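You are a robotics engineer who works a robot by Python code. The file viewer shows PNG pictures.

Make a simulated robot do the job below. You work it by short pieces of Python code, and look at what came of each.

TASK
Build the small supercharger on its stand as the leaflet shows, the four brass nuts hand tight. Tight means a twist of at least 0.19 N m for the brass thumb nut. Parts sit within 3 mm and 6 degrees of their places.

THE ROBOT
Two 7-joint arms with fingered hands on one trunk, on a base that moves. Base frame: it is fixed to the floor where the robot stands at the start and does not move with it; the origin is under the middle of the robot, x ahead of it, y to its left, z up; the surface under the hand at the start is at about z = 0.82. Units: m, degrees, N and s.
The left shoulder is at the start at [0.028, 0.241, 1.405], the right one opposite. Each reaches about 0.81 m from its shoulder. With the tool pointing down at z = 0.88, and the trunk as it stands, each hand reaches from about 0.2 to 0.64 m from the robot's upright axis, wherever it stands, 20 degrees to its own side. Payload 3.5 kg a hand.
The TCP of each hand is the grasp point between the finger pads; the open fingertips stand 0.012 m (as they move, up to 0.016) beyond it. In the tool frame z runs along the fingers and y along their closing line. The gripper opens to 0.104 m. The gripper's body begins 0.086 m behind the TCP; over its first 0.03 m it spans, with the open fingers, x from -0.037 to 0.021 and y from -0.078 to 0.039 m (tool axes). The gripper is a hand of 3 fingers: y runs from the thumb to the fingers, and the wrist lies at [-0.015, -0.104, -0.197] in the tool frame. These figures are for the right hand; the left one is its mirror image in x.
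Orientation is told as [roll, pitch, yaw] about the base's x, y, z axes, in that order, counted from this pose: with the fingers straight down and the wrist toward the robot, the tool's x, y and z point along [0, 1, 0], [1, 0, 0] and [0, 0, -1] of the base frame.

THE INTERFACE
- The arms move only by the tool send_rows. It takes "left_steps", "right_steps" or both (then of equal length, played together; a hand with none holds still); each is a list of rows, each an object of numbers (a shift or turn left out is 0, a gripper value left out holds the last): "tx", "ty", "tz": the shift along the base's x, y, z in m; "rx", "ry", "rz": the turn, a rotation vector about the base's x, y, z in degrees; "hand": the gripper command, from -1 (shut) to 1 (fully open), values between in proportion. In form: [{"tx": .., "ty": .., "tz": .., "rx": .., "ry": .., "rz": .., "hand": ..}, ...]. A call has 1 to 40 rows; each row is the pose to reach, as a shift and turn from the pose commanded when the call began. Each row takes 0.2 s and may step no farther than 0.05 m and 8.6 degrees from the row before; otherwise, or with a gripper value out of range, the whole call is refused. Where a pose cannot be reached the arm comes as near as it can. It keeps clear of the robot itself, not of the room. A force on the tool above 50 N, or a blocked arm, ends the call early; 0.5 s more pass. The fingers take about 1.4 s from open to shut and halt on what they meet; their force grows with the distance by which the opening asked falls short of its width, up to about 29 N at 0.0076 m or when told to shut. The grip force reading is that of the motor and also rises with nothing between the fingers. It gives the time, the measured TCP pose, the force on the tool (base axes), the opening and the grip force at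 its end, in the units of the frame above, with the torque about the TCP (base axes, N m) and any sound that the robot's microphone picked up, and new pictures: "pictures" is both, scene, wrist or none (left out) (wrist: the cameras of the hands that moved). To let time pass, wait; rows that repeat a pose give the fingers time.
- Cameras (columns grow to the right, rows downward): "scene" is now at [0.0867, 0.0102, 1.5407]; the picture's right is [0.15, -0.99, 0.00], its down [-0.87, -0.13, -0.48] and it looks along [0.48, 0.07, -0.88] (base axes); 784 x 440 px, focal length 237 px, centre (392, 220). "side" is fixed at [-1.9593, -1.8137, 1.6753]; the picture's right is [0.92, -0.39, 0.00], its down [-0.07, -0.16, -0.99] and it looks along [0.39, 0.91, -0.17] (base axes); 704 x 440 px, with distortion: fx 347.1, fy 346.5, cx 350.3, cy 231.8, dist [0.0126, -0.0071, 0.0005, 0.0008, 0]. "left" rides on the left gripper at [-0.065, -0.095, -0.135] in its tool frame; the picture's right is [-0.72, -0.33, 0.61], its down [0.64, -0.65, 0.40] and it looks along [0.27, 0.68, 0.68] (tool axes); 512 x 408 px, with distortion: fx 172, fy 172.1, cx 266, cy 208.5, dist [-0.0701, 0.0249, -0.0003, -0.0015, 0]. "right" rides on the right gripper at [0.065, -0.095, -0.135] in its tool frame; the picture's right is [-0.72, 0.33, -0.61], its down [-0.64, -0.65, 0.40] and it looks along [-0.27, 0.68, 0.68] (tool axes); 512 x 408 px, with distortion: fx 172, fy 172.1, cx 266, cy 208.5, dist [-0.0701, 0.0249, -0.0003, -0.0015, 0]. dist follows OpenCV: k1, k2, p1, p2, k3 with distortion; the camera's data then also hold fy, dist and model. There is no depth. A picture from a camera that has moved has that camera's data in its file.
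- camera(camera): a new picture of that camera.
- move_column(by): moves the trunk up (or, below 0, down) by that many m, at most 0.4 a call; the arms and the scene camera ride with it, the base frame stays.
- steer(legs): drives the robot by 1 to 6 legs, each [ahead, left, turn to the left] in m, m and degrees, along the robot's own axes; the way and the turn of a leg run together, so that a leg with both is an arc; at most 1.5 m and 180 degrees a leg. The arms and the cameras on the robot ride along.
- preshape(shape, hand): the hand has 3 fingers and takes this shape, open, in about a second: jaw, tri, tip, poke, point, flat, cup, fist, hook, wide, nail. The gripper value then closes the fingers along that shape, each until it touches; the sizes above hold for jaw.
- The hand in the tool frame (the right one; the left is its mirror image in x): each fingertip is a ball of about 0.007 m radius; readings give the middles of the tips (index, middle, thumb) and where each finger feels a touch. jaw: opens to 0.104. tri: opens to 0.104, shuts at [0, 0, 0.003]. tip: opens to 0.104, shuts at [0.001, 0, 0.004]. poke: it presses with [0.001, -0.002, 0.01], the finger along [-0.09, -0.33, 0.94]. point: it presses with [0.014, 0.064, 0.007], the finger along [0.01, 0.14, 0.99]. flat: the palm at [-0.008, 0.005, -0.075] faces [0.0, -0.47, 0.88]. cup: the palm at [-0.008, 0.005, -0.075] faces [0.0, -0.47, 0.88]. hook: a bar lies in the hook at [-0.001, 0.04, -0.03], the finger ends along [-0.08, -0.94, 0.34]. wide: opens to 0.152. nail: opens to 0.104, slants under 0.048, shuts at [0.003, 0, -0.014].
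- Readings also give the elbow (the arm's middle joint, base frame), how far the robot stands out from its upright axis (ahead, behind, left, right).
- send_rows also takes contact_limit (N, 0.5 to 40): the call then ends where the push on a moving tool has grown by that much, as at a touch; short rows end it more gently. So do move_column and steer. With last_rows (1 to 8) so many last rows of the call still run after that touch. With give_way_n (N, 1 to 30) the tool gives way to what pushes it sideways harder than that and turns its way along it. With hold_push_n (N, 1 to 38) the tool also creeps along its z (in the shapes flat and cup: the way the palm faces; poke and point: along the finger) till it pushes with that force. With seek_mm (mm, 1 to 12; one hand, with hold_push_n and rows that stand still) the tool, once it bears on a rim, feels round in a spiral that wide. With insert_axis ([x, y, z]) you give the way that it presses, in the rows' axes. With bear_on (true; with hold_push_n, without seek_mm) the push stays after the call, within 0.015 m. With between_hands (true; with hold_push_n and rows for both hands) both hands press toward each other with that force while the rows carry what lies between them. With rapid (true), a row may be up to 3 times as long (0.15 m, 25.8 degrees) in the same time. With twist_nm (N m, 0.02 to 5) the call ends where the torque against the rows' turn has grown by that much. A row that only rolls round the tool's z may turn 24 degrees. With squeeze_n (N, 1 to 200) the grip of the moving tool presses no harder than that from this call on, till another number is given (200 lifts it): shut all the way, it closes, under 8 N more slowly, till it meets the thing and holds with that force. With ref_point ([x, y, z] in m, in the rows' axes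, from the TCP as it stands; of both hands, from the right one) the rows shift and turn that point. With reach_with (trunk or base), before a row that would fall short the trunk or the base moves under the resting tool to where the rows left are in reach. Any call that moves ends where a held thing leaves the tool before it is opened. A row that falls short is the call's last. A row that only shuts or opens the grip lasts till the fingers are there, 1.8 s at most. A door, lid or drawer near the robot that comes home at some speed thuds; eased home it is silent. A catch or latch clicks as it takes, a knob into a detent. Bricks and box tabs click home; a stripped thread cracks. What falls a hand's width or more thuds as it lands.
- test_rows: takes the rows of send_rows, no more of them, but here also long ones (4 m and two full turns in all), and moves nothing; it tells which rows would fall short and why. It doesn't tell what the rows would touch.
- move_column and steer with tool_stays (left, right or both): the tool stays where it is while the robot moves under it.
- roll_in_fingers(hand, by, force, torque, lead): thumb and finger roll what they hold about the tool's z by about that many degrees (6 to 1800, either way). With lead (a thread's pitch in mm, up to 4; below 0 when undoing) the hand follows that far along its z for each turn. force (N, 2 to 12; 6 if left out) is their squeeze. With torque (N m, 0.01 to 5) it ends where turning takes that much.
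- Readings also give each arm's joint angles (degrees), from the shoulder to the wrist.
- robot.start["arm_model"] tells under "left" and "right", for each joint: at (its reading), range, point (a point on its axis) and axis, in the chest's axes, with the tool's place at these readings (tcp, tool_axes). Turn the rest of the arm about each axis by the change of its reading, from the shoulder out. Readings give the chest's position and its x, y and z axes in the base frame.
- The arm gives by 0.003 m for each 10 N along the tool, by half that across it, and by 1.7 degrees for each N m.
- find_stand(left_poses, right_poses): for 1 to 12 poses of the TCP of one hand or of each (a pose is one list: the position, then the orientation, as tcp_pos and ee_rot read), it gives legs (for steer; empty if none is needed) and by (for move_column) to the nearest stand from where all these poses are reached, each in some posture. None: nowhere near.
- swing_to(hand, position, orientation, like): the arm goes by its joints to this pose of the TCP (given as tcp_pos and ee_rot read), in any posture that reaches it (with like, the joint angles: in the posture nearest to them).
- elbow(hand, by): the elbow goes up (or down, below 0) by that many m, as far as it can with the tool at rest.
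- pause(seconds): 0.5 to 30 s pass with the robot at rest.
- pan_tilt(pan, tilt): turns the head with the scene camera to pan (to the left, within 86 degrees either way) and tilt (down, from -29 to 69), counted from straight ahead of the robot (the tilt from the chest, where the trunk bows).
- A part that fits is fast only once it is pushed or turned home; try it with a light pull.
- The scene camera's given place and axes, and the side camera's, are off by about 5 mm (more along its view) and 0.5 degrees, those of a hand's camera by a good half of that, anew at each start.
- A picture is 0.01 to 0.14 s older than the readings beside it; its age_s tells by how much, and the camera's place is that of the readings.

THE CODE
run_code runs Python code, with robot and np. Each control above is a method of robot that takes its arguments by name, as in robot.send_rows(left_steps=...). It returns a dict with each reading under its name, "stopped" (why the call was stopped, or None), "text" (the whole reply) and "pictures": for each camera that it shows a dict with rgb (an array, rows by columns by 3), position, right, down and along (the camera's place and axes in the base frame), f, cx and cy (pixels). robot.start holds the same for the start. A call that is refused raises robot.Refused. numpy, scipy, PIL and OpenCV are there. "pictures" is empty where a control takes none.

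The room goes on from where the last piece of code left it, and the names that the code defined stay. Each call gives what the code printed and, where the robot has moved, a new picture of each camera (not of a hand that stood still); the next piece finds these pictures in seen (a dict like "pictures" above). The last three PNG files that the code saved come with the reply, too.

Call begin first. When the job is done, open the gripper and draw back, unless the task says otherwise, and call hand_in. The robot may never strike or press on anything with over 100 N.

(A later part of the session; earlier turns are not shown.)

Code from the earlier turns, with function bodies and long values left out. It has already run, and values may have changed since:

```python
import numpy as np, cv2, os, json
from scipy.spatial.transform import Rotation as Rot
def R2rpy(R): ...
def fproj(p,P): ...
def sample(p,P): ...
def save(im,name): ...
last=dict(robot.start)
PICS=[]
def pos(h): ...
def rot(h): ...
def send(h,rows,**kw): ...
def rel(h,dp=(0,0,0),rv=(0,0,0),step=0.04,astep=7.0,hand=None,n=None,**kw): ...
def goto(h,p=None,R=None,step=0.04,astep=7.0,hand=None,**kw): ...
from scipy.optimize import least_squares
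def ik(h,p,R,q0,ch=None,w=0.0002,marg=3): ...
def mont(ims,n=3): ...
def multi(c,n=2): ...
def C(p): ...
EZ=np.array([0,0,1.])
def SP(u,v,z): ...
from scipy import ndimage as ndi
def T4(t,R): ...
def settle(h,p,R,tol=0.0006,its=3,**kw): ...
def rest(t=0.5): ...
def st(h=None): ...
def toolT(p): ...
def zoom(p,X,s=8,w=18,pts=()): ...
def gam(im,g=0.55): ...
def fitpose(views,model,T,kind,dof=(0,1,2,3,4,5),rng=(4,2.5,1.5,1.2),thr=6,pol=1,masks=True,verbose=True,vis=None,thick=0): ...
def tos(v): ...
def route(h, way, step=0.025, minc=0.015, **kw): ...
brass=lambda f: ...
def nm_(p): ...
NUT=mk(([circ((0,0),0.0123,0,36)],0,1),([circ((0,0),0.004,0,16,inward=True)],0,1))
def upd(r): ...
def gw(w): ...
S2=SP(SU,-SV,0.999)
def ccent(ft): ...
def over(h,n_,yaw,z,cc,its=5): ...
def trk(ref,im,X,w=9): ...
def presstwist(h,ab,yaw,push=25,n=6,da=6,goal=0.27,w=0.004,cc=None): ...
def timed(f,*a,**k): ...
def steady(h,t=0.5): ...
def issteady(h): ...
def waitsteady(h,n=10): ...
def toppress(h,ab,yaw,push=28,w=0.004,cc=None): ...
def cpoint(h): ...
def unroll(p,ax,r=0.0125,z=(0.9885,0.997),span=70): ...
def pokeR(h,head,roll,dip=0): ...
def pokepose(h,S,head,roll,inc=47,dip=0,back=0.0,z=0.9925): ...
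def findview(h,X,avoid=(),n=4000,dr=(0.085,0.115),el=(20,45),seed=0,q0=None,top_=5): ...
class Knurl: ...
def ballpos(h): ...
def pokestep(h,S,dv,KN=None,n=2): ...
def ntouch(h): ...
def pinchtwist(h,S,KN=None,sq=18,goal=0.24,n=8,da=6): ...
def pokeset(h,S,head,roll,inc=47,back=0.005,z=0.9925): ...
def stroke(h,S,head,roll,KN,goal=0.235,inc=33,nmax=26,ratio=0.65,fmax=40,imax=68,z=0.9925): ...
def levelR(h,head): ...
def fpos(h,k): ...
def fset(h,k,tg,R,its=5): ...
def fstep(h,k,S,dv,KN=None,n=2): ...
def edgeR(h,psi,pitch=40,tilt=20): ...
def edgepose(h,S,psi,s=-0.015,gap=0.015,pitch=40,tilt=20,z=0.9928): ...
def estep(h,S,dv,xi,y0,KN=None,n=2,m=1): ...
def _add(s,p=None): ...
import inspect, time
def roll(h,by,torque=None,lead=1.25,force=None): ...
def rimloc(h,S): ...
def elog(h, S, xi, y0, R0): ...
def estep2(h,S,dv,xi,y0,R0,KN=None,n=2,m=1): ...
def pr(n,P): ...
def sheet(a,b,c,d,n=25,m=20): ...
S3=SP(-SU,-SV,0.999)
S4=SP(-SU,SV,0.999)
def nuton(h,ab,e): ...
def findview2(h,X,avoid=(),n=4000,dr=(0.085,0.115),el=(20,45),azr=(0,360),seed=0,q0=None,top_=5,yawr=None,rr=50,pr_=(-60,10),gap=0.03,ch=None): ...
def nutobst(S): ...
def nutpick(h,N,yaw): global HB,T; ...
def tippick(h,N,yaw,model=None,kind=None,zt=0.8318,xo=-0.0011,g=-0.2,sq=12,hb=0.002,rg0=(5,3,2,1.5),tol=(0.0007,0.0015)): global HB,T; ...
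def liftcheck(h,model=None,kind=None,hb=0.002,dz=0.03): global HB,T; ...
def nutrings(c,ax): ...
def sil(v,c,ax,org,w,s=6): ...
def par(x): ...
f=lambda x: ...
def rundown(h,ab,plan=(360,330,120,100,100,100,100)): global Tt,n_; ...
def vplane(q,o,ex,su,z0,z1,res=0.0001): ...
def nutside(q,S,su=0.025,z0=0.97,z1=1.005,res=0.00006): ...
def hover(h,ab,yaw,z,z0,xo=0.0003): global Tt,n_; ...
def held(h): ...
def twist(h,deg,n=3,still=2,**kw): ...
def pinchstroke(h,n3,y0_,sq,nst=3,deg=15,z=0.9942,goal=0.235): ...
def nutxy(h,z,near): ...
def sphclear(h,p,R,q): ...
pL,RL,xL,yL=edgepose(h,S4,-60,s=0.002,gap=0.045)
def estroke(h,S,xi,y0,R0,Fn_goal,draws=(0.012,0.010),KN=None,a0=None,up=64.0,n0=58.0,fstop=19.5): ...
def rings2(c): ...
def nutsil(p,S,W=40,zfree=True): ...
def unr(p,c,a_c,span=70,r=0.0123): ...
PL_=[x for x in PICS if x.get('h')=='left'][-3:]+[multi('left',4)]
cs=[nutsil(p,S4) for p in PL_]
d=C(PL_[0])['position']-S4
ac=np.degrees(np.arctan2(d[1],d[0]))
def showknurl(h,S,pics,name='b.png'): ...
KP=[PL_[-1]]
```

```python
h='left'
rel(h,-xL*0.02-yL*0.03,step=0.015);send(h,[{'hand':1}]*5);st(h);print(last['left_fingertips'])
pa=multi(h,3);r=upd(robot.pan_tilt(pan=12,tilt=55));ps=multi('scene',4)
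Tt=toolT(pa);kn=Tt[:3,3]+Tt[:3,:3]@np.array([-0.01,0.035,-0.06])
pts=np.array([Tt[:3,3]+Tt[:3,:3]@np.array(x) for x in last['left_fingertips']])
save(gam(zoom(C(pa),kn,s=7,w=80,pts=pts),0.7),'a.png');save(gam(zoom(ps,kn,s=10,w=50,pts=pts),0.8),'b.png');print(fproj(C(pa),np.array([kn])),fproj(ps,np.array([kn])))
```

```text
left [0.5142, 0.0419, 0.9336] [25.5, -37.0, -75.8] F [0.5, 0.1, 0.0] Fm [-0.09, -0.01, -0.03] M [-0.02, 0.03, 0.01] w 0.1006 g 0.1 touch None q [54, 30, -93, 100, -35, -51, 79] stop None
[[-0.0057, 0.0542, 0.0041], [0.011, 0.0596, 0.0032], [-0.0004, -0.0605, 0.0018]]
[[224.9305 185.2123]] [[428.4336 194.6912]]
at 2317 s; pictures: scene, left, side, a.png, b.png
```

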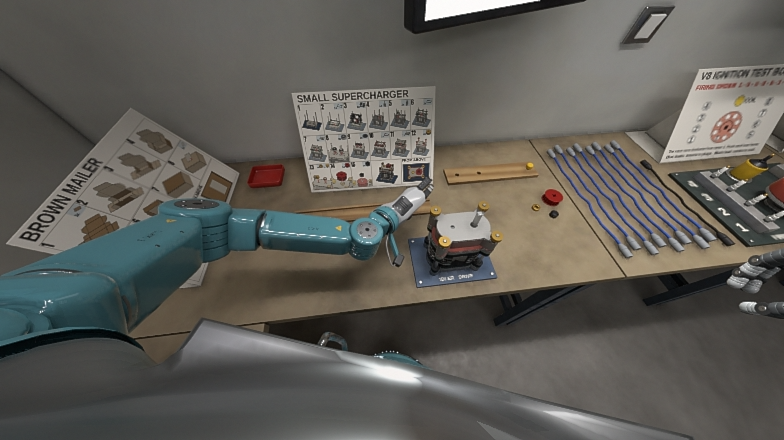

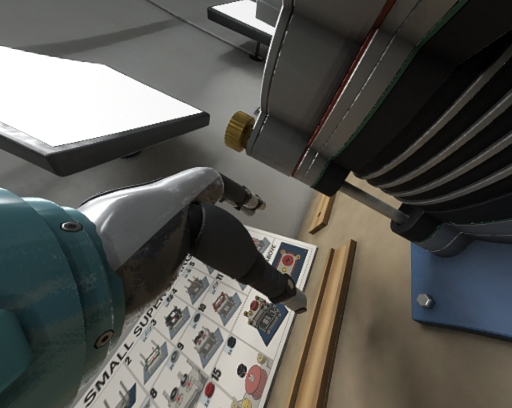

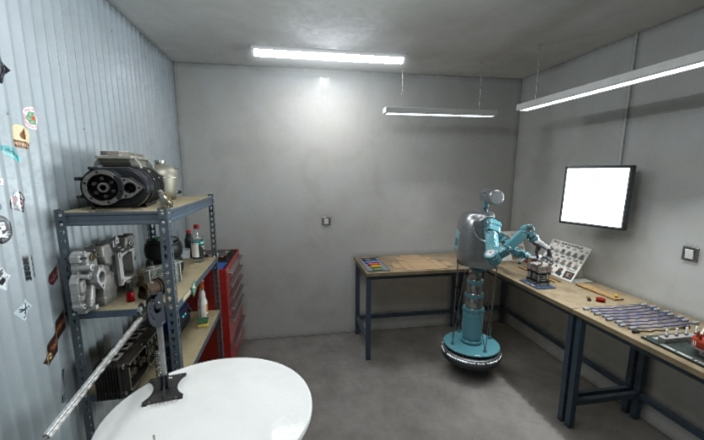

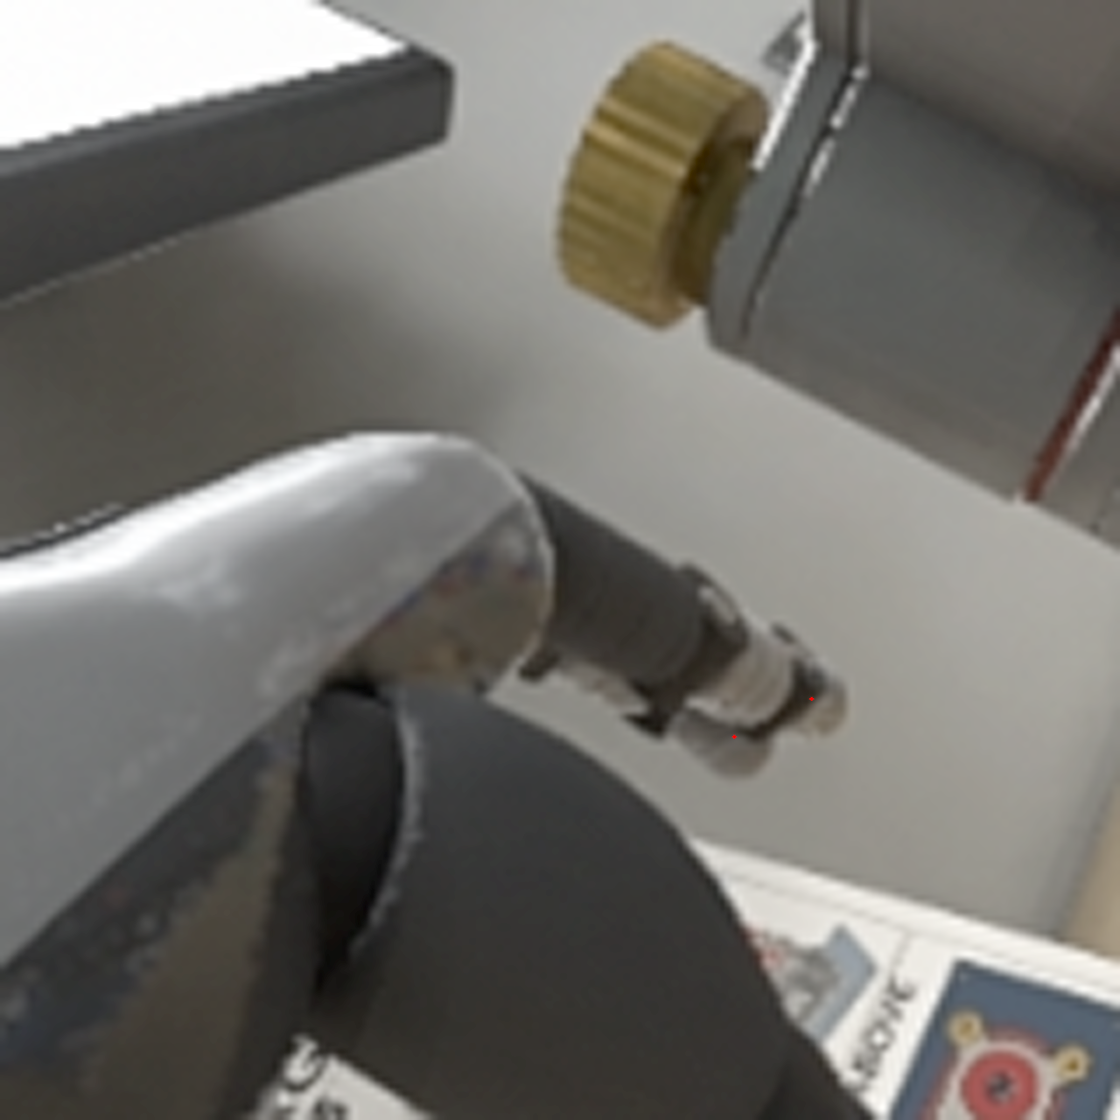

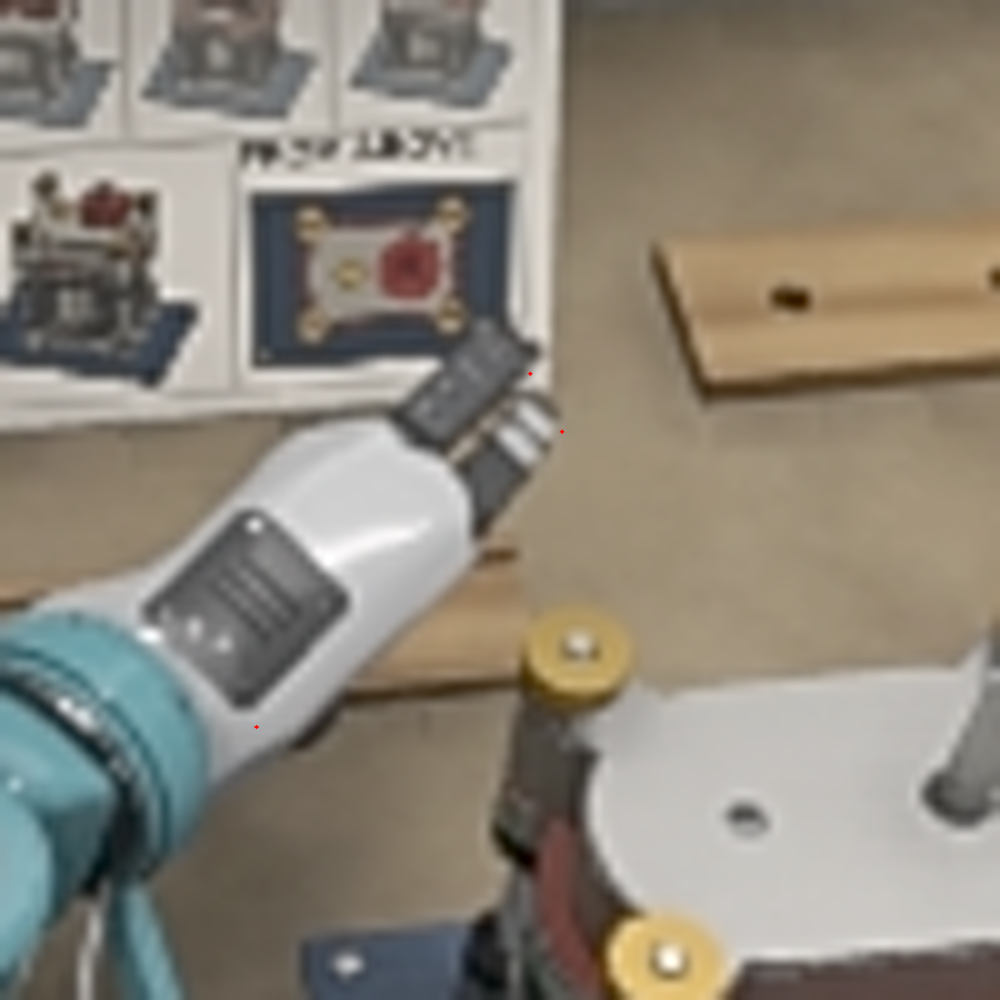

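```python
def levelR(h,al,dip=12):
    a=np.radians(al);b=np.radians(dip);z=np.array([np.cos(a)*np.cos(b),np.sin(a)*np.cos(b),-np.sin(b)]);up=EZ-z*z[2];up/=np.linalg.norm(up)
    x=up*(1 if h=='right' else -1);return np.c_[x,np.cross(z,x),z]
h='left'
for dip in(12,25):
  q=np.array(last[h+'_joint angles'])
  for al in(-80,-90,-105,-120,-135):
    R=levelR(h,al,dip);p=np.r_[S4[:2],0.993];q,e=ik(h,p,R,q);print(dip,al,np.round(R2rpy(R)),q.round(),round(e,4),sphclear(h,p,R,q))
h='right'
for dip in(12,25):
  q=np.array([0,20,-20,110,0,-20,40.])
  for al in(75,60,45,30,15,0):
    R=levelR(h,al,dip);p=np.r_[S2[:2],0.993];q,e=ik(h,p,R,q);print('R',dip,al,q.round(),round(e,4),sphclear(h,p,R,q))
h='left'
for dip in(12,25):
  q=np.array(last[h+'_joint angles'])
  for al in(-30,-45,-60,-75,-90,-105):
    R=levelR(h,al,dip);p=np.r_[S3[:2],0.993];q,e=ik(h,p,R,q);print('S3',dip,al,q.round(),round(e,4),sphclear(h,p,R,q))
```

```text
12 -80 [-78.   0.  10.] [ 13.  15. -58. 109. -53. -54. 152.] 0.0 [  1   1  26  12  48  26  40  64  96  94  94  99 151]
12 -90 [-78.   0.   0.] [ 17.  22. -59. 111. -45. -45. 151.] 0.0 [  1   1  26  20  49  40  55  78 109 104 105 112 167]
12 -105 [-78.   0. -15.] [ 26.  31. -62. 109. -34. -28. 152.] 0.0 [  0   0  26  26  49  61  76 100 130 120 125 133 189]
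12 -120 [-78.   0. -30.] [ 36.  37. -68. 102. -27.  -9. 155.] 0.0 [  1   1  26  26  49  60  76 112 152 138 144 155 207]
12 -135 [-78.   0. -45.] [ 46.  36. -73.  91. -26.  12. 158.] 0.0 [  0   0  26  26  49  61  76 112 153 146 144 156 207]
25 -80 [-65.   0.  10.] [ 18.  14. -58. 114. -38. -67. 133.] 0.0 [  0   0  26  14  48  28  43  66  98 102 101 101 145]
25 -90 [-65.   0.   0.] [ 21.  21. -58. 116. -27. -58. 130.] 0.0 [  1   1  26  23  48  41  56  79 110 109 109 113 161]
25 -105 [-65.   0. -15.] [ 30.  31. -62. 115. -11. -42. 126.] 0.0 [  0   0  26  26  48  60  75 100 130 121 125 133 185]
25 -120 [-65.   0. -30.] [ 44.  38. -73. 109.   5. -24. 122.] 0.0 [  1   1  26  26  48  60  75 111 151 135 142 154 206]
25 -135 [-65.   0. -45.] [ 66.  39. -95.  99.  12.  -2. 126.] 0.0 [  0   0  26  26  48  60  75 112 153 147 145 156 211]
R 12 75 [ 12.  41. -19.  92. 122. -53.  -5.] 0.0 [  0   0  26  26  49  61  76 112 153 146 144 156 184]
R 12 60 [ -1.  43. -15. 105. 116. -34.   2.] 0.0 [  1   1  26  26  49  60  76 112 152 146 144 156 198]
R 12 45 [-10.  42. -15. 116.  94. -14.  22.] 0.0 [  0   0  26  26  49  61  76 112 153 146 144 156 208]
R 12 30 [-19.  12.   1. 123.  56. -26.  38.] 0.0 [  1   1  26  26  49  60  76 112 152 146 144 156 206]
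R 12 15 [-24.  -9.   3. 127.  38. -25.  37.] 0.0 [  0   0  26  26  49  61  76 112 153 146 144 156 207]
R 12 0 [-28. -20.  -3. 127.  -3. -13.  67.] 0.0 [  1   1  26  26  49  60  76 112 152 139 144 156 201]
R 25 75 [ 13.  46. -21. 101. 108. -49.   5.] 0.0 [  0   0  26  26  48  60  75 112 153 147 145 156 188]
R 25 60 [  2.  48. -17. 113.  91. -32.  24.] 0.0 [  1   1  26  26  48  60  75 111 152 147 145 156 201]
R 25 45 [-10.  31.  -4. 123.  58. -36.  45.] 0.0 [  0   0  26  26  48  60  75 112 153 147 145 156 201]
R 25 30 [-17.  11.   1. 131.  33. -42.  53.] 0.0 [  1   1  26  26  48  60  75 111 152 147 145 156 200]
R 25 15 [-22.  -9.   0. 134.  12. -40.  54.] 0.0 [  0   0  26  26  48  60  75 112 153 147 145 156 202]
R 25 0 [-26. -20.  -7. 133. -20. -33.  72.] 0.0 [  1   1  26  26  48  60  75 111 152 137 145 155 196]
S3 12 -30 [  14.  -20.  -71.   75.  -80. -112.  169.] 0.0029 [  1   1  26  26  49  60  76 112 152 145 144 155 152]
S3 12 -45 [  12.   -9.  -74.   90.  -78. -101.  163.] 0.0 [  0   0  26  26  49  61  76 112 153 146 144 156 163]
S3 12 -60 [ 13.   2. -77. 103. -71. -91. 160.] 0.0 [  1   1  26  26  49  60  76 112 152 146 144 156 174]
S3 12 -75 [ 17.  14. -79. 112. -62. -78. 159.] 0.0 [  0   0  26  26  49  61  76 112 153 146 144 156 184]
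S3 12 -90 [ 22.  25. -80. 118. -54. -64. 161.] 0.0 [  1   1  26  26  49  60  76 112 152 146 144 156 195]
S3 12 -105 [ 30.  33. -81. 119. -47. -46. 164.] 0.0 [  0   0  26  26  49  61  76 112 153 146 144 156 205]
S3 25 -30 [  12.  -20.  -68.   84.  -75. -112.  156.] 0.0094 [  1   1  26  26  48  60  75 111 152 141 145 153 151]
S3 25 -45 [  11.  -12.  -70.   96.  -71. -104.  149.] 0.0 [  0   0  26  26  48  60  75 112 153 147 145 156 161]
S3 25 -60 [ 12.  -1. -72. 108. -63. -94. 143.] 0.0 [  1   1  26  26  48  60  75 111 152 147 145 156 171]
S3 25 -75 [ 14.  10. -73. 118. -52. -83. 139.] 0.0 [  0   0  26  26  48  60  75 112 153 147 145 156 180]
S3 25 -90 [ 20.  21. -72. 124. -39. -70. 137.] 0.0 [  1   1  26  26  48  60  75 111 152 147 145 156 191]
S3 25 -105 [ 27.  31. -73. 125. -25. -55. 135.] 0.0 [  0   0  26  26  48  60  75 112 153 147 145 156 201]
at 2317 s; pictures: none, as the robot has not moved
```

```python
h='left'
rel(h,-xL*0.03-yL*0.03,step=0.02);upd(robot.preshape(shape='tip',hand=h));send(h,[{'hand':-0.2}]*2)
R=levelR(h,-95,20);N4=np.r_[S4[:2],0.9928]
ok=route(h,[(SP(-0.17,0.10,1.0),levelR(h,-90,35)),(N4-R[:,2]*0.055,R)],step=0.025,minc=0.02);st(h)
p=multi(h,3);q=nm_(p);t=fitpose([q],NUT,T4(np.r_[S4[:2],0.997],np.eye(3)),brass,dof=(0,1),rng=(3,2,1.5),thr=4)
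save(gam(zoom(q,t[:3,3],s=8,w=55,pts=NUT[0]+t[:3,3]),0.7),'a.png')
```

```text
worst (0.05, 'nuts', 0, array([0.433, 0.086, 1.012]))
goto err [ 0.0004 -0.0018  0.0028] [0.  0.1 0.1]
goto err [-0.0016  0.0031 -0.0011] [-0.2  0.2  0.2]
left [0.4345, 0.0827, 1.0127] [-69.8, -0.2, -5.2] F [-0.1, 0.1, 0.0] Fm None M [0.0, -0.02, -0.01] w 0.0411 g 0.1 touch None q [27, 38, -66, 124, -27, -52, 145] stop None
pos [0.4283 0.0322 0.997 ] yaw 90.00 tilt(x,y) 0.00 0.00 uv [-55.9  42.9] n [52] mad 0.35 sd [0.2  0.22]
at 2325 s; pictures: scene, left, side, a.png
```

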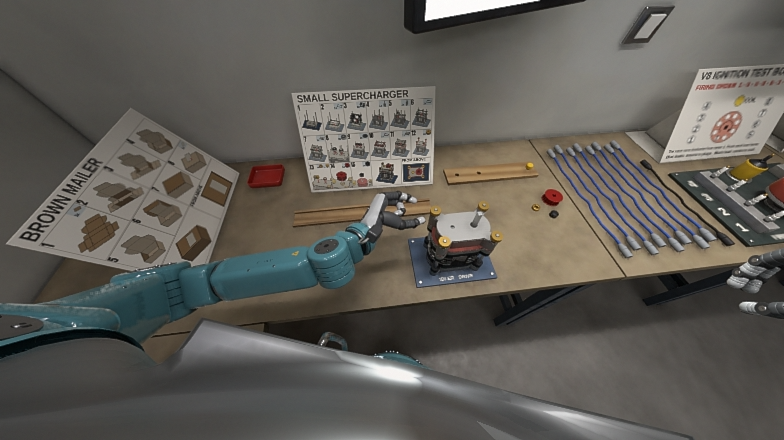

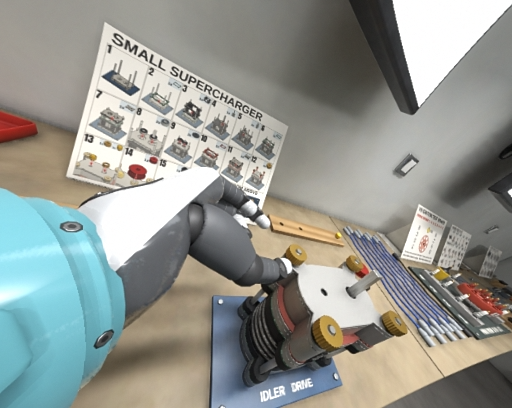

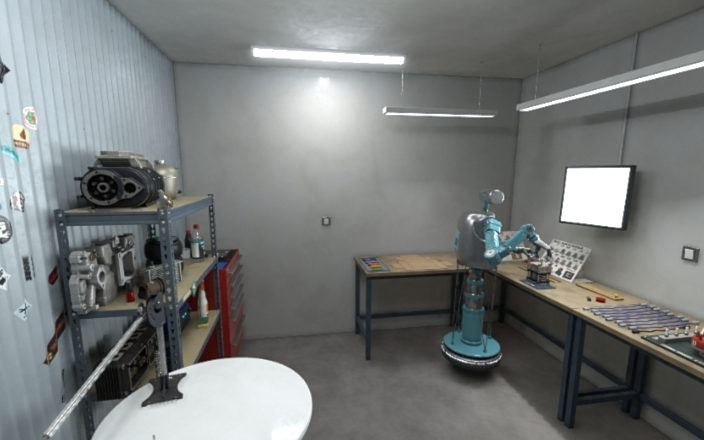

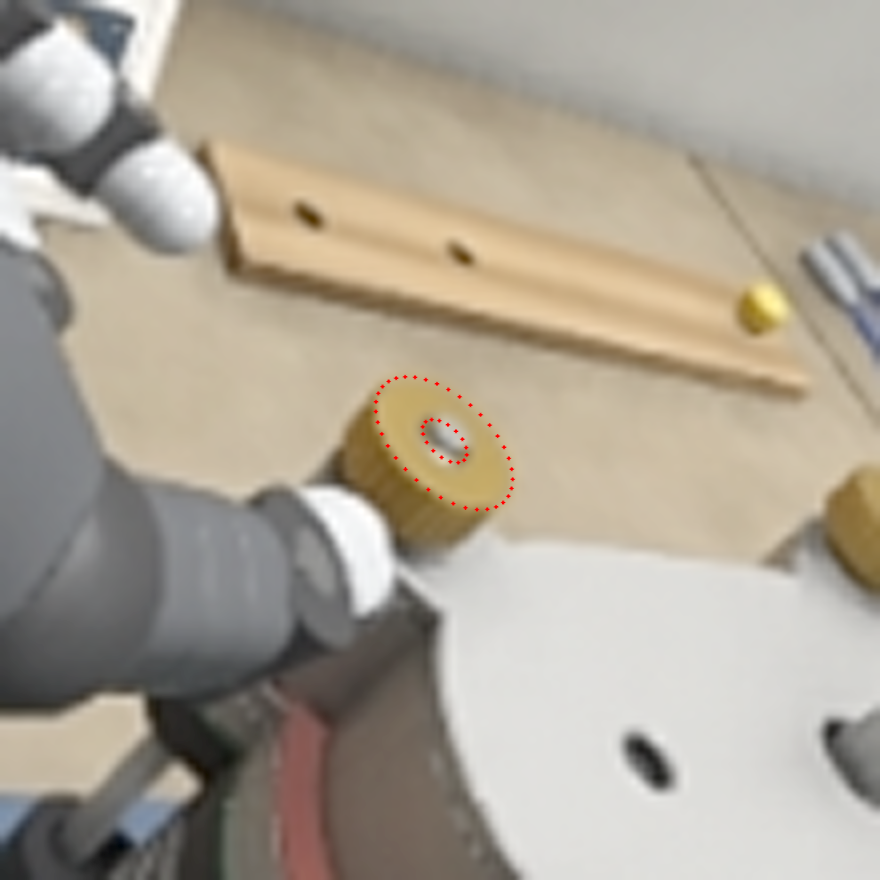

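```python
def levelset(h,S,al,dip=20,past=0.0015,z=0.9926,its=4):
    R=levelR(h,al,dip);dh=R[:,2]*[1,1,0];dh/=np.linalg.norm(dh)
    tg=np.r_[S[:2],z]+dh*past-R[:,2]*0.0033
    if np.linalg.norm(pos(h)-tg)>0.012:
        goto(h,tg-R[:,2]*0.004,R,step=0.005,contact_limit=4)
        if last['stopped']: st(h);return False
    elif np.linalg.norm(Rot.from_matrix(R@rot(h).T).as_rotvec(degrees=True))>2: goto(h,pos(h),R,astep=7)
    for i in range(its+1):
        Tt=toolT(multi(h,1));e=tg-Tt[:3,3]
        if np.linalg.norm(e)<0.0008 or i==its: break
        rel(h,e*(0.85 if i==0 else 0.6),0.7*Rot.from_matrix(R@Tt[:3,:3].T).as_rotvec(degrees=True),step=0.004)
    print('levelset err',(e*1000).round(1));st(h);return True
h='left';N4=np.array([0.4284,0.0332,0.997])
if levelset(h,N4,-95):
    p=multi(h,2);q=nm_(p);t=fitpose([q],NUT,T4(N4,np.eye(3)),brass,dof=(0,1),rng=(2.5,1.5),thr=4);im0=gam(zoom(q,t[:3,3],s=10,w=36,pts=NUT[0]+t[:3,3]),0.7)
    send(h,[{'hand':gw(0.028)}]*2);st(h)
    timed(send,h,[{'hand':-1}]*2,squeeze_n=8);st(h);steady(h)
    q=nm_(multi(h,1));save(mont([im0,gam(zoom(q,t[:3,3],s=10,w=36),0.7)],2),'a.png')
    if not held(h): send(h,[{'hand':gw(0.036)}]*2);print('let go')
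```

```text
levelset err [ 0.8  0.  -1. ]
left [0.4273, 0.0353, 0.9943] [-69.8, -0.2, -5.1] F [0.7, -0.1, 0.6] Fm None M [-0.04, 0.02, -0.03] w 0.0411 g 0.1 touch None q [29, 29, -67, 115, -29, -51, 145] stop None
pos [0.4282 0.0314 0.997 ] yaw 90.00 tilt(x,y) 0.00 0.00 uv [-55.1  42.9] n [51] mad 0.32 sd [0.15 0.15]
left [0.4272, 0.0354, 0.9942] [-69.9, -0.1, -5.1] F [-0.2, 1.4, -0.2] Fm [-0.01, -0.14, -0.13] M [0.01, -0.03, 0.01] w 0.0284 g 0.1 touch None q [29, 29, -67, 115, -29, -51, 145] stop None
   [wall 21.1 sim 1.7]
left [0.4276, 0.0351, 0.9942] [-69.8, -0.1, -5.0] F [1.4, 0.0, -0.3] Fm [0.84, -0.18, 0.34] M [0.01, 0.01, 0.01] w 0.0205 g 8.2 touch [[-0.0001, 0.011, 0.0044], None, [-0.0002, -0.012, 0.0025]] q [29, 29, -67, 115, -29, -51, 145] stop None
  ratio 14.5 F [ 2.1 -1.1  0.6] Fm [ 1.09 -0.27  0.08] M [0.02, -0.03, 0.01] g 8.6 w 0.02 z 0.9942 [1, None, 1]
at 2333 s; pictures: scene, left, side, a.png
```

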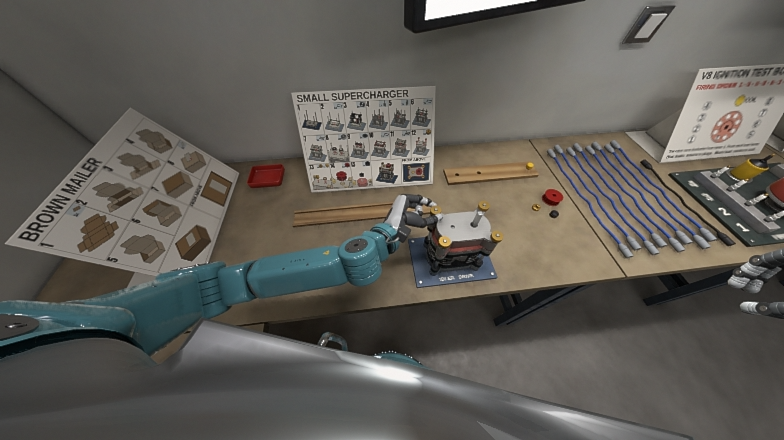

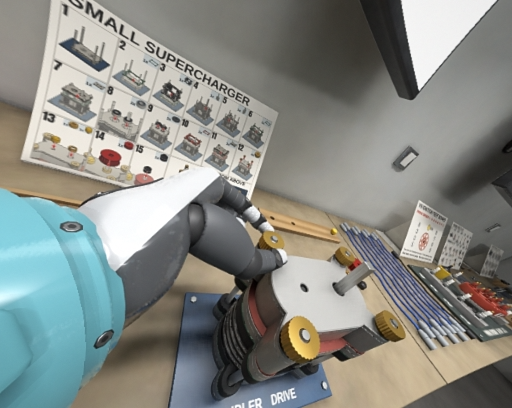

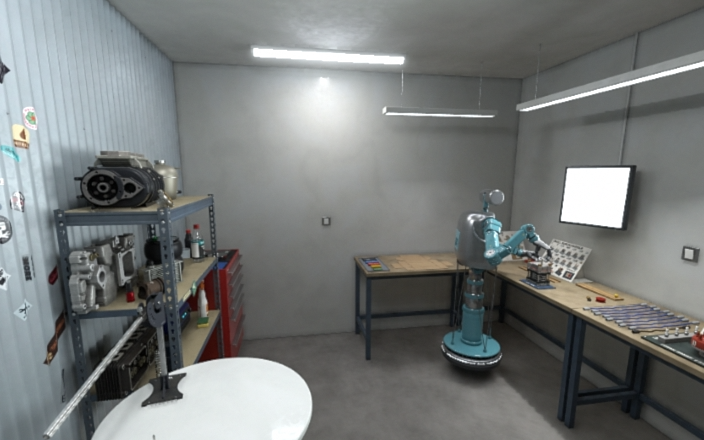

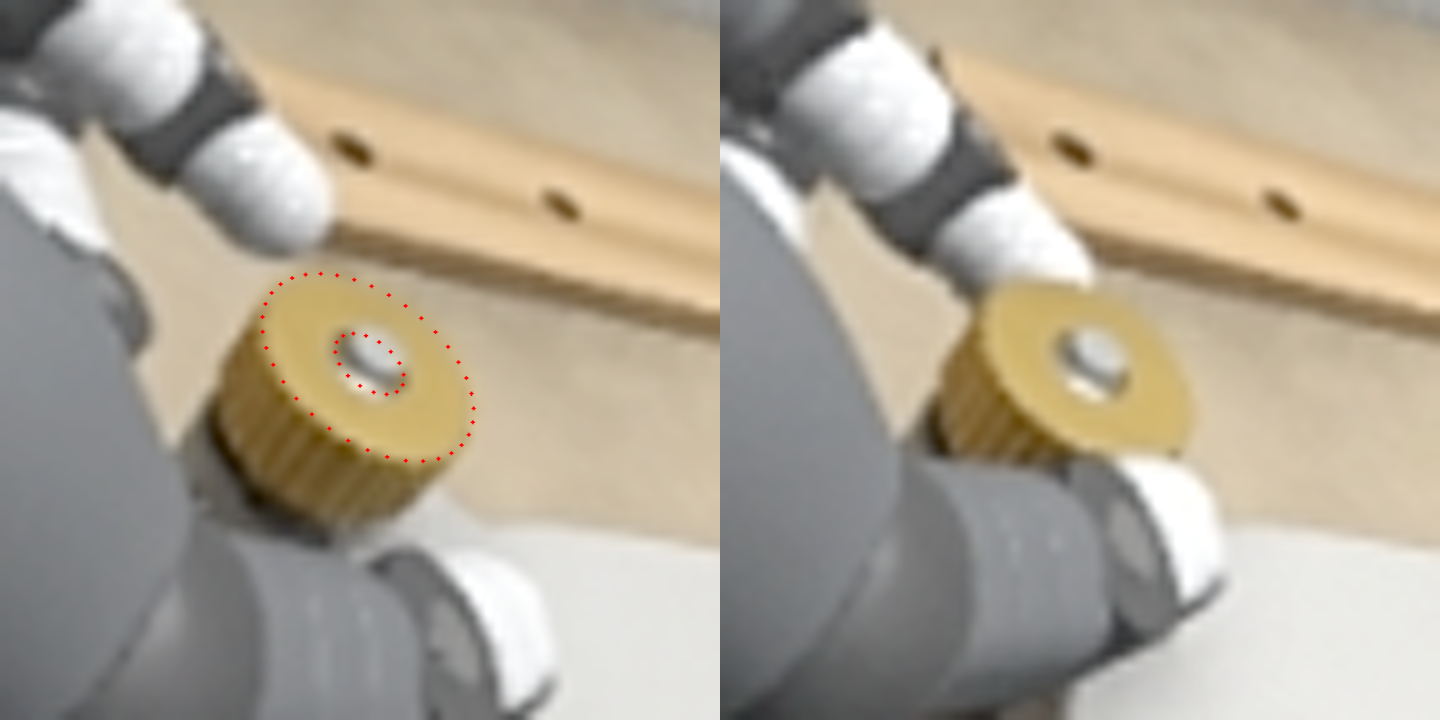

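```python
def ltwist(h,deg,n=1):
    tc=last.get(h+'_touch');ax=np.array([0,0,0.003]) if not held(h) else(np.array(tc[0])+np.array(tc[2]))/2
    ref=rot(h)@(ax*[0,0.5,1])
    t0=time.time();s0=last['time']
    send(h,[{'rz':-deg*(i+1)/n} for i in range(n)],ref_point=[float(a) for a in ref])
    F=np.array(last[h+'_wrist_force']);M=np.array(last[h+'_moment'])-np.cross(ref,F);z=rot(h)[:,2]
    print('al %.1f'%np.degrees(np.arctan2(z[1],z[0])),'Mz %.3f'%M[2],'F',F,'g',last[h+'_finger_force'],'w',last[h+'_width'],'touch',[None if a is None else (np.array(a)*1000).round(1).tolist() for a in(last.get(h+'_touch') or [])],'ratio %.0f'%((time.time()-t0)/(last['time']-s0)))
    return M[2]
h='left'
send(h,[{'hand':-1}],squeeze_n=14);st(h)
if held(h): send(h,[{'hand':-1}],squeeze_n=20);st(h)
for i in range(4):
    if last[h+'_width']<0.012 or last['stopped'] or np.linalg.norm(last[h+'_wrist_force'])>18: break
    m=ltwist(h,7)
    if m>0.235: break
send(h,[{'hand':gw(0.036)}]*2); st(h)
```

```text
left [0.4276, 0.0352, 0.9939] [-69.7, -0.2, -5.1] F [1.5, -0.1, -0.4] Fm [1.13, -0.37, 0.09] M [0.02, -0.01, 0.03] w 0.0197 g 13.8 touch [[-0.0009, 0.0115, 0.0037], None, [0.0, -0.0126, 0.0019]] q [29, 29, -67, 115, -29, -51, 145] stop None
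left [0.4276, 0.0353, 0.9941] [-70.1, 0.1, -4.9] F [-0.4, 0.4, -0.7] Fm [1.11, 0.65, 0.02] M [0.02, 0.08, 0.03] w 0.0174 g 19.9 touch [[-0.0014, 0.0109, 0.004], None, [0.0005, -0.0124, 0.0017]] q [29, 29, -67, 115, -29, -51, 145] stop None
al -101.7 Mz 0.198 F [0.7 0.  1. ] g 19.7 w 0.0165 touch [[-2.9, 10.9, 4.3], None, [-1.6, -12.9, 2.0]] ratio 14
al -108.8 Mz 0.013 F [ 0.3 -6.1 -1.2] g 20.6 w 0.0164 touch [[-0.5, 11.5, 0.4], None, [0.3, -12.3, 1.7]] ratio 12
al -116.2 Mz 0.108 F [-2.4 -7.9 -0.2] g 19.8 w 0.0161 touch [[-0.4, 10.6, 2.2], None, [0.0, -12.2, -1.6]] ratio 15
al -122.9 Mz 0.197 F [-4.8 -7.6 -0.3] g 20.0 w 0.0158 touch [[-1.5, 9.7, 3.1], None, [-1.0, -13.0, -1.0]] ratio 17
left [0.4282, 0.0334, 0.9939] [-70.1, 0.1, -32.9] F [-0.6, 0.9, -0.9] Fm [-0.91, -1.92, -0.25] M [0.02, 0.01, 0.02] w 0.0396 g 0.1 touch None q [48, 39, -78, 105, -6, -15, 138] stop None
at 2340 s; pictures: scene, left, side
```

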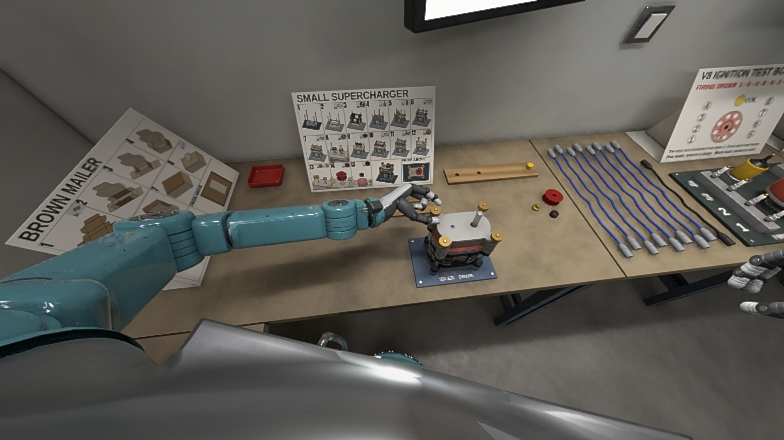

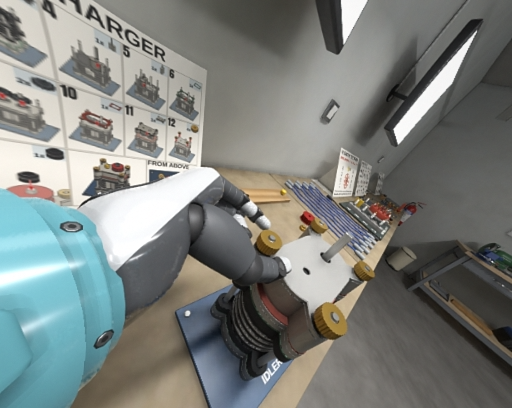

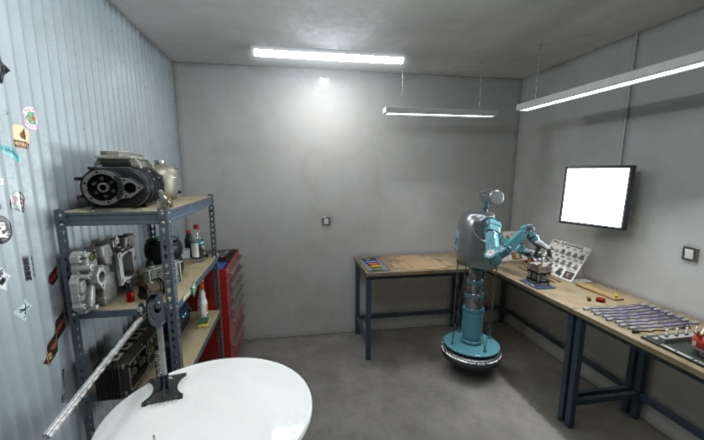

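```python
def kphase(p,S):
    q=nm_(p);t=fitpose([q],NUT,T4(np.r_[S[:2],0.997],np.eye(3)),brass,dof=(0,1),rng=(3,2,1.2),thr=4,verbose=False);c=t[:3,3]
    d=q['position']-c;ac=np.degrees(np.arctan2(d[1],d[0]));a=ac+np.arange(-60,60,0.25);zs=np.arange(0.9955,0.989,-0.0002);A,Z=np.meshgrid(np.radians(a),zs)
    im=sample(q,np.c_[c[0]+0.0123*np.cos(A.ravel()),c[1]+0.0123*np.sin(A.ravel()),Z.ravel()]).reshape(len(zs),len(a),3).astype(float)
    ok=((im[...,0]+im[...,1])/2/(im[...,2]+6)>1.35);w=ndi.minimum_filter1d(ok.mean(0)>0.8,17)*np.exp(-((a-ac)/35)**2)
    pr=im.mean((0,2));pr=pr-ndi.uniform_filter1d(pr,45);z=(pr*w*np.exp(2j*np.pi*a/11.25)).sum()/(w.sum()+1e-9)
    kphase.im=im
    return (-np.angle(z)/2/np.pi*11.25)%11.25,abs(z)
def msamples(h,ref,n=3):
    out=[]
    for i in range(n):
        if i: rest(0.5)
        F=np.array(last[h+'_wrist_force']);out.append((np.array(last[h+'_moment'])-np.cross(ref,F))[2])
    print('Mz',np.round(out,3),'F',F,'g',last[h+'_finger_force'],'w',last[h+'_width'],'held',held(h));return out
def lstroke(h,S,al,deg=28,sq=24,tw=0.25,past=0.0005,n=5,dip=20,ns=3):
    if not levelset(h,S,al,past=past,dip=dip): return
    print('knurl before',np.round(kphase(multi(h,3),S),2))
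    send(h,[{'hand':gw(0.028)}]);send(h,[{'hand':-1}]*2,squeeze_n=10);send(h,[{'hand':-1}],squeeze_n=sq);st(h)
    out=None
    if last[h+'_width']>0.012 and not last['stopped']:
        ref=rot(h)@np.array([0,-0.0003,0.003-past]);M0=last[h+'_moment'][2]
        timed(send,h,[{'rz':-deg*(i+1)/n} for i in range(n)],ref_point=[float(a) for a in ref],twist_nm=tw)
        z=rot(h)[:,2];print('al %.1f'%np.degrees(np.arctan2(z[1],z[0])),last.get(h+'_touch'))
        out=msamples(h,rot(h)@np.array([0,-0.0003,0.003-past]),ns)
    send(h,[{'hand':gw(0.036)}]*2);print('knurl after',np.round(kphase(multi(h,3),S),2),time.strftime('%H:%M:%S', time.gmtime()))
    return out
lstroke('left',N4,-95)
```

```text
goto err [-0.002  -0.0032  0.0004] [-0.2  0.  -0. ]
levelset err [ 0.3 -0.6 -0.4]
left [0.429, 0.0375, 0.994] [-69.8, -0.2, -5.2] F [0.5, 0.0, -1.1] Fm None M [-0.03, 0.0, -0.02] w 0.0393 g 0.1 touch None q [26, 28, -64, 115, -28, -50, 141] stop None
knurl before [3.5  1.17]
left [0.4253, 0.0346, 1.0004] [-70.5, -0.3, -5.5] F [-5.8, -4.0, 10.1] Fm [-2.07, -0.93, 3.57] M [-0.16, -0.1, 0.07] w 0.0131 g 23.7 touch [[-0.0003, 0.0068, 0.008], None, [0.0044, -0.0082, 0.0011]] q [26, 28, -64, 116, -28, -50, 141] stop None
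   [wall 24.4 sim 1.6]
al -123.1 None
Mz [-0.032  0.033  0.029] F [ 0.4 -0.3 15.5] g 23.4 w 0.0005 held False
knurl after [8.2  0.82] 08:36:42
at 2351 s; pictures: scene, left, side
```

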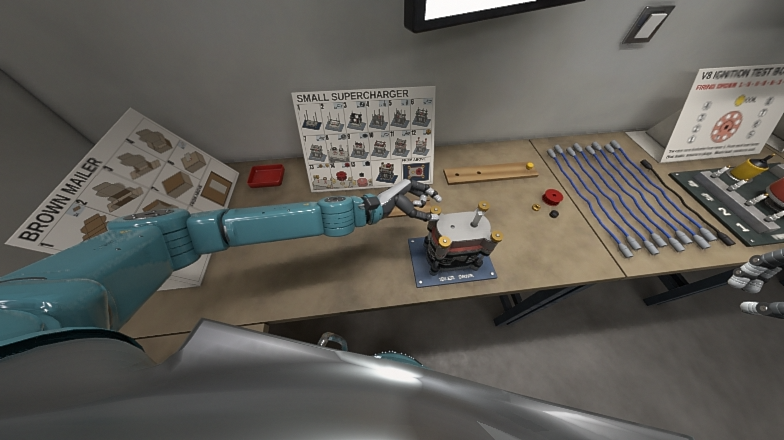

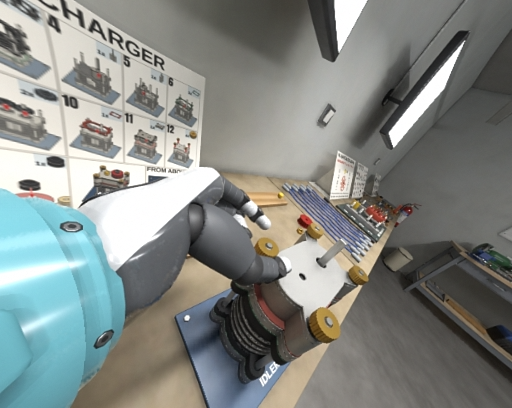

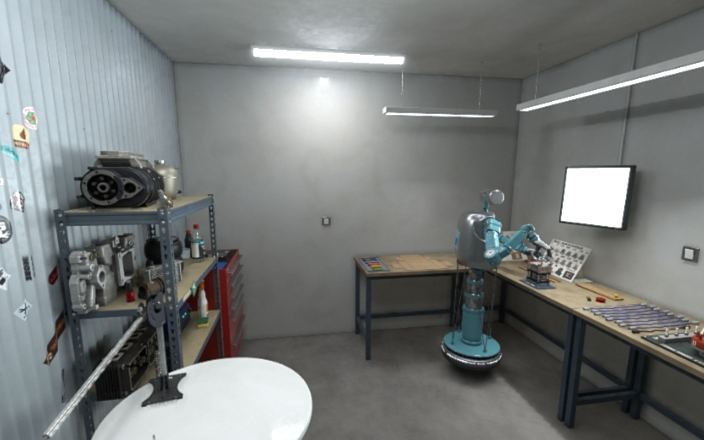

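```python
h='left'
rel(h,-rot(h)[:,2]*0.06+[0,0,0.005],step=0.015);st(h)
ok=route(h,[(SP(-0.15,0.11,1.0),levelR(h,-90,40))],step=0.025,minc=0.02)
upd(robot.preshape(shape='jaw',hand=h));send(h,[{'hand':gw(0.022)}]*2)
pL,RL,xL,yL=edgepose(h,S4,-62,s=0.002,gap=0.045)
ok=ok and route(h,[(pL,RL)],step=0.025,minc=0.02)
def estep3(h,S,dv,xi,y0,R0,n=2,m=1):
    t0=time.time();s0=last['time'];row=lambda f:dict(zip(('tx','ty','tz'),map(float,dv*f)))
    send(h,[row((i+1)/m) for i in range(m)]+[row(1)]*n)
    F=np.array(last[h+'_mean force']);Fi=np.array(last[h+'_wrist_force'])
    x_=rot(h)@R0.T@(xi*np.cos(SLOPE)-y0*np.sin(SLOPE));x_[2]=0;x_/=np.linalg.norm(x_);t_=np.cross(EZ,-x_)
    Fn,Ft=-F@x_,F@t_
    print('Fn %.1f Ft %.1f Fz %.1f |F| %.1f mu %.2f tau %.3f | inst %.1f %.1f'%(Fn,Ft,F[2],np.linalg.norm(F),Ft/max(Fn,1),0.0125*Ft,-Fi@x_,Fi@t_),'axis',elog(h,S,xi,y0,R0).round(1),'wall %.0f'%(time.time()-t0))
    return Fn,Ft,F[2],np.linalg.norm(Fi-F)
SLOPE=np.radians(7.7)
def estroke3(h,S,xi,y0,R0,Fn_goal,draws=(0.009,0.007,0.006),a0=None,up=66.0,n0=62.0,KN=None,kn=1250):
    t_=np.cross(EZ,-xi);fw=(-t_)@y0>0;a0=a0 if a0 is not None else(-45. if fw else -68.)
    nn=xi*np.cos(SLOPE)-y0*np.sin(SLOPE);tt=np.cross(EZ,-nn)
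    for i in range(4):
        v=elog(h,S,xi,y0,R0);d=(xi*(v[0]-n0)+y0*(v[1]-a0)+EZ*(v[2]-up))/1000
        if np.linalg.norm(d)<0.0015: break
        rel(h,d*(1 if i==0 else 0.7),Rot.from_matrix(R0@rot(h).T).as_rotvec(degrees=True)*0.7,step=0.012)
    p0=multi(h,3);print('start',elog(h,S,xi,y0,R0).round(1),KN.add() if KN else '')
    tot=np.zeros(3);d=0.012;res=[];Fz=0
    for i in range(7):
        dv=nn*d+EZ*np.clip(Fz,-3,3)*0.0003
        Fn,Ft,Fz,dev=estep3(h,S,dv,xi,y0,R0);tot+=dv
        if Fn>Fn_goal-2.5 or last['stopped'] or abs(Fz)>10: break
        d=float(np.clip((Fn_goal-1-Fn)/kn,0.002,(0.012 if Fn<22 else 0.008) if Fn>2 else 0.005))
    if not last['stopped'] and abs(Fz)<10:
        for d in draws:
            dv=-tt*d+nn*np.clip((Fn_goal-Fn)/kn*0.7,-0.003,0.003)
            Fn,Ft,Fz,dev=estep3(h,S,dv,xi,y0,R0);tot+=nn*(dv@nn);res.append((Fn,Ft))
            if KN: print('   ',KN.add())
            if last['stopped'] or abs(Fz)>12: break
    pc=multi(h,1)
    if last['stopped']: rel(h,-nn*0.012,step=0.04)
    for i in range(4):
        F=np.array(last[h+'_wrist_force']);fn=max(-F@nn,0)
        if i and fn<2: break
        rel(h,-nn*min(0.045,fn/kn+0.007)+tt*max(F@tt,0)/3000,step=0.05)
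    print('end',elog(h,S,xi,y0,R0).round(1),last[h+'_wrist_force'],KN.add() if KN else '',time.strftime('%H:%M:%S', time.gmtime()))
    save(gam(zoom(C(pc),np.r_[S[:2],0.99],s=7,w=55),0.7),'a.png')
    return p0,res
if ok:
    settle(h,edgepose(h,S4,-62,s=0.002,gap=0.018)[0],RL,tol=0.002,its=1,step=0.01)
    p0,res=estroke3(h,S4,xL,yL,RL,33);KP=[p0]
```

```text
left [0.4615, 0.0828, 1.0194] [-70.1, 0.0, -32.8] F [-0.5, 0.5, 0.3] Fm None M [0.01, 0.01, -0.02] w 0.0397 g 0.0 touch None q [50, 50, -77, 110, 1, -9, 135] stop None
worst (0.064, 'nuts', 1, array([0.475, 0.089, 1.015]))
worst (0.035, 'nuts', 4, array([0.537, 0.041, 0.931]))
start [ 62.6 -44.5  66.7] 
Fn 7.5 Ft 0.1 Fz -0.7 |F| 7.5 mu 0.02 tau 0.002 | inst 7.5 -0.5 axis [ 57.5 -43.3  67.2] wall 10
Fn 22.1 Ft 1.8 Fz 1.1 |F| 22.2 mu 0.08 tau 0.022 | inst 22.0 1.3 axis [ 56.2 -44.7  65.9] wall 11
Fn 31.2 Ft 2.4 Fz -1.2 |F| 31.3 mu 0.08 tau 0.030 | inst 31.3 2.6 axis [ 54.7 -44.3  64.9] wall 8
Fn 34.3 Ft 13.1 Fz -1.2 |F| 36.8 mu 0.38 tau 0.164 | inst 34.2 12.4 axis [ 55.7 -46.   65.5] wall 11
Fn 33.4 Ft 12.1 Fz -0.6 |F| 35.5 mu 0.36 tau 0.151 | inst 32.9 11.1 axis [ 54.4 -54.1  65.1] wall 9
Fn 30.2 Ft 10.3 Fz -0.4 |F| 31.9 mu 0.34 tau 0.128 | inst 30.0 10.6 axis [ 51.3 -60.6  65.3] wall 8
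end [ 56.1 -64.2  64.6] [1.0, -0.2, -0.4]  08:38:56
at 2369 s; pictures: scene, left, side, a.png
```

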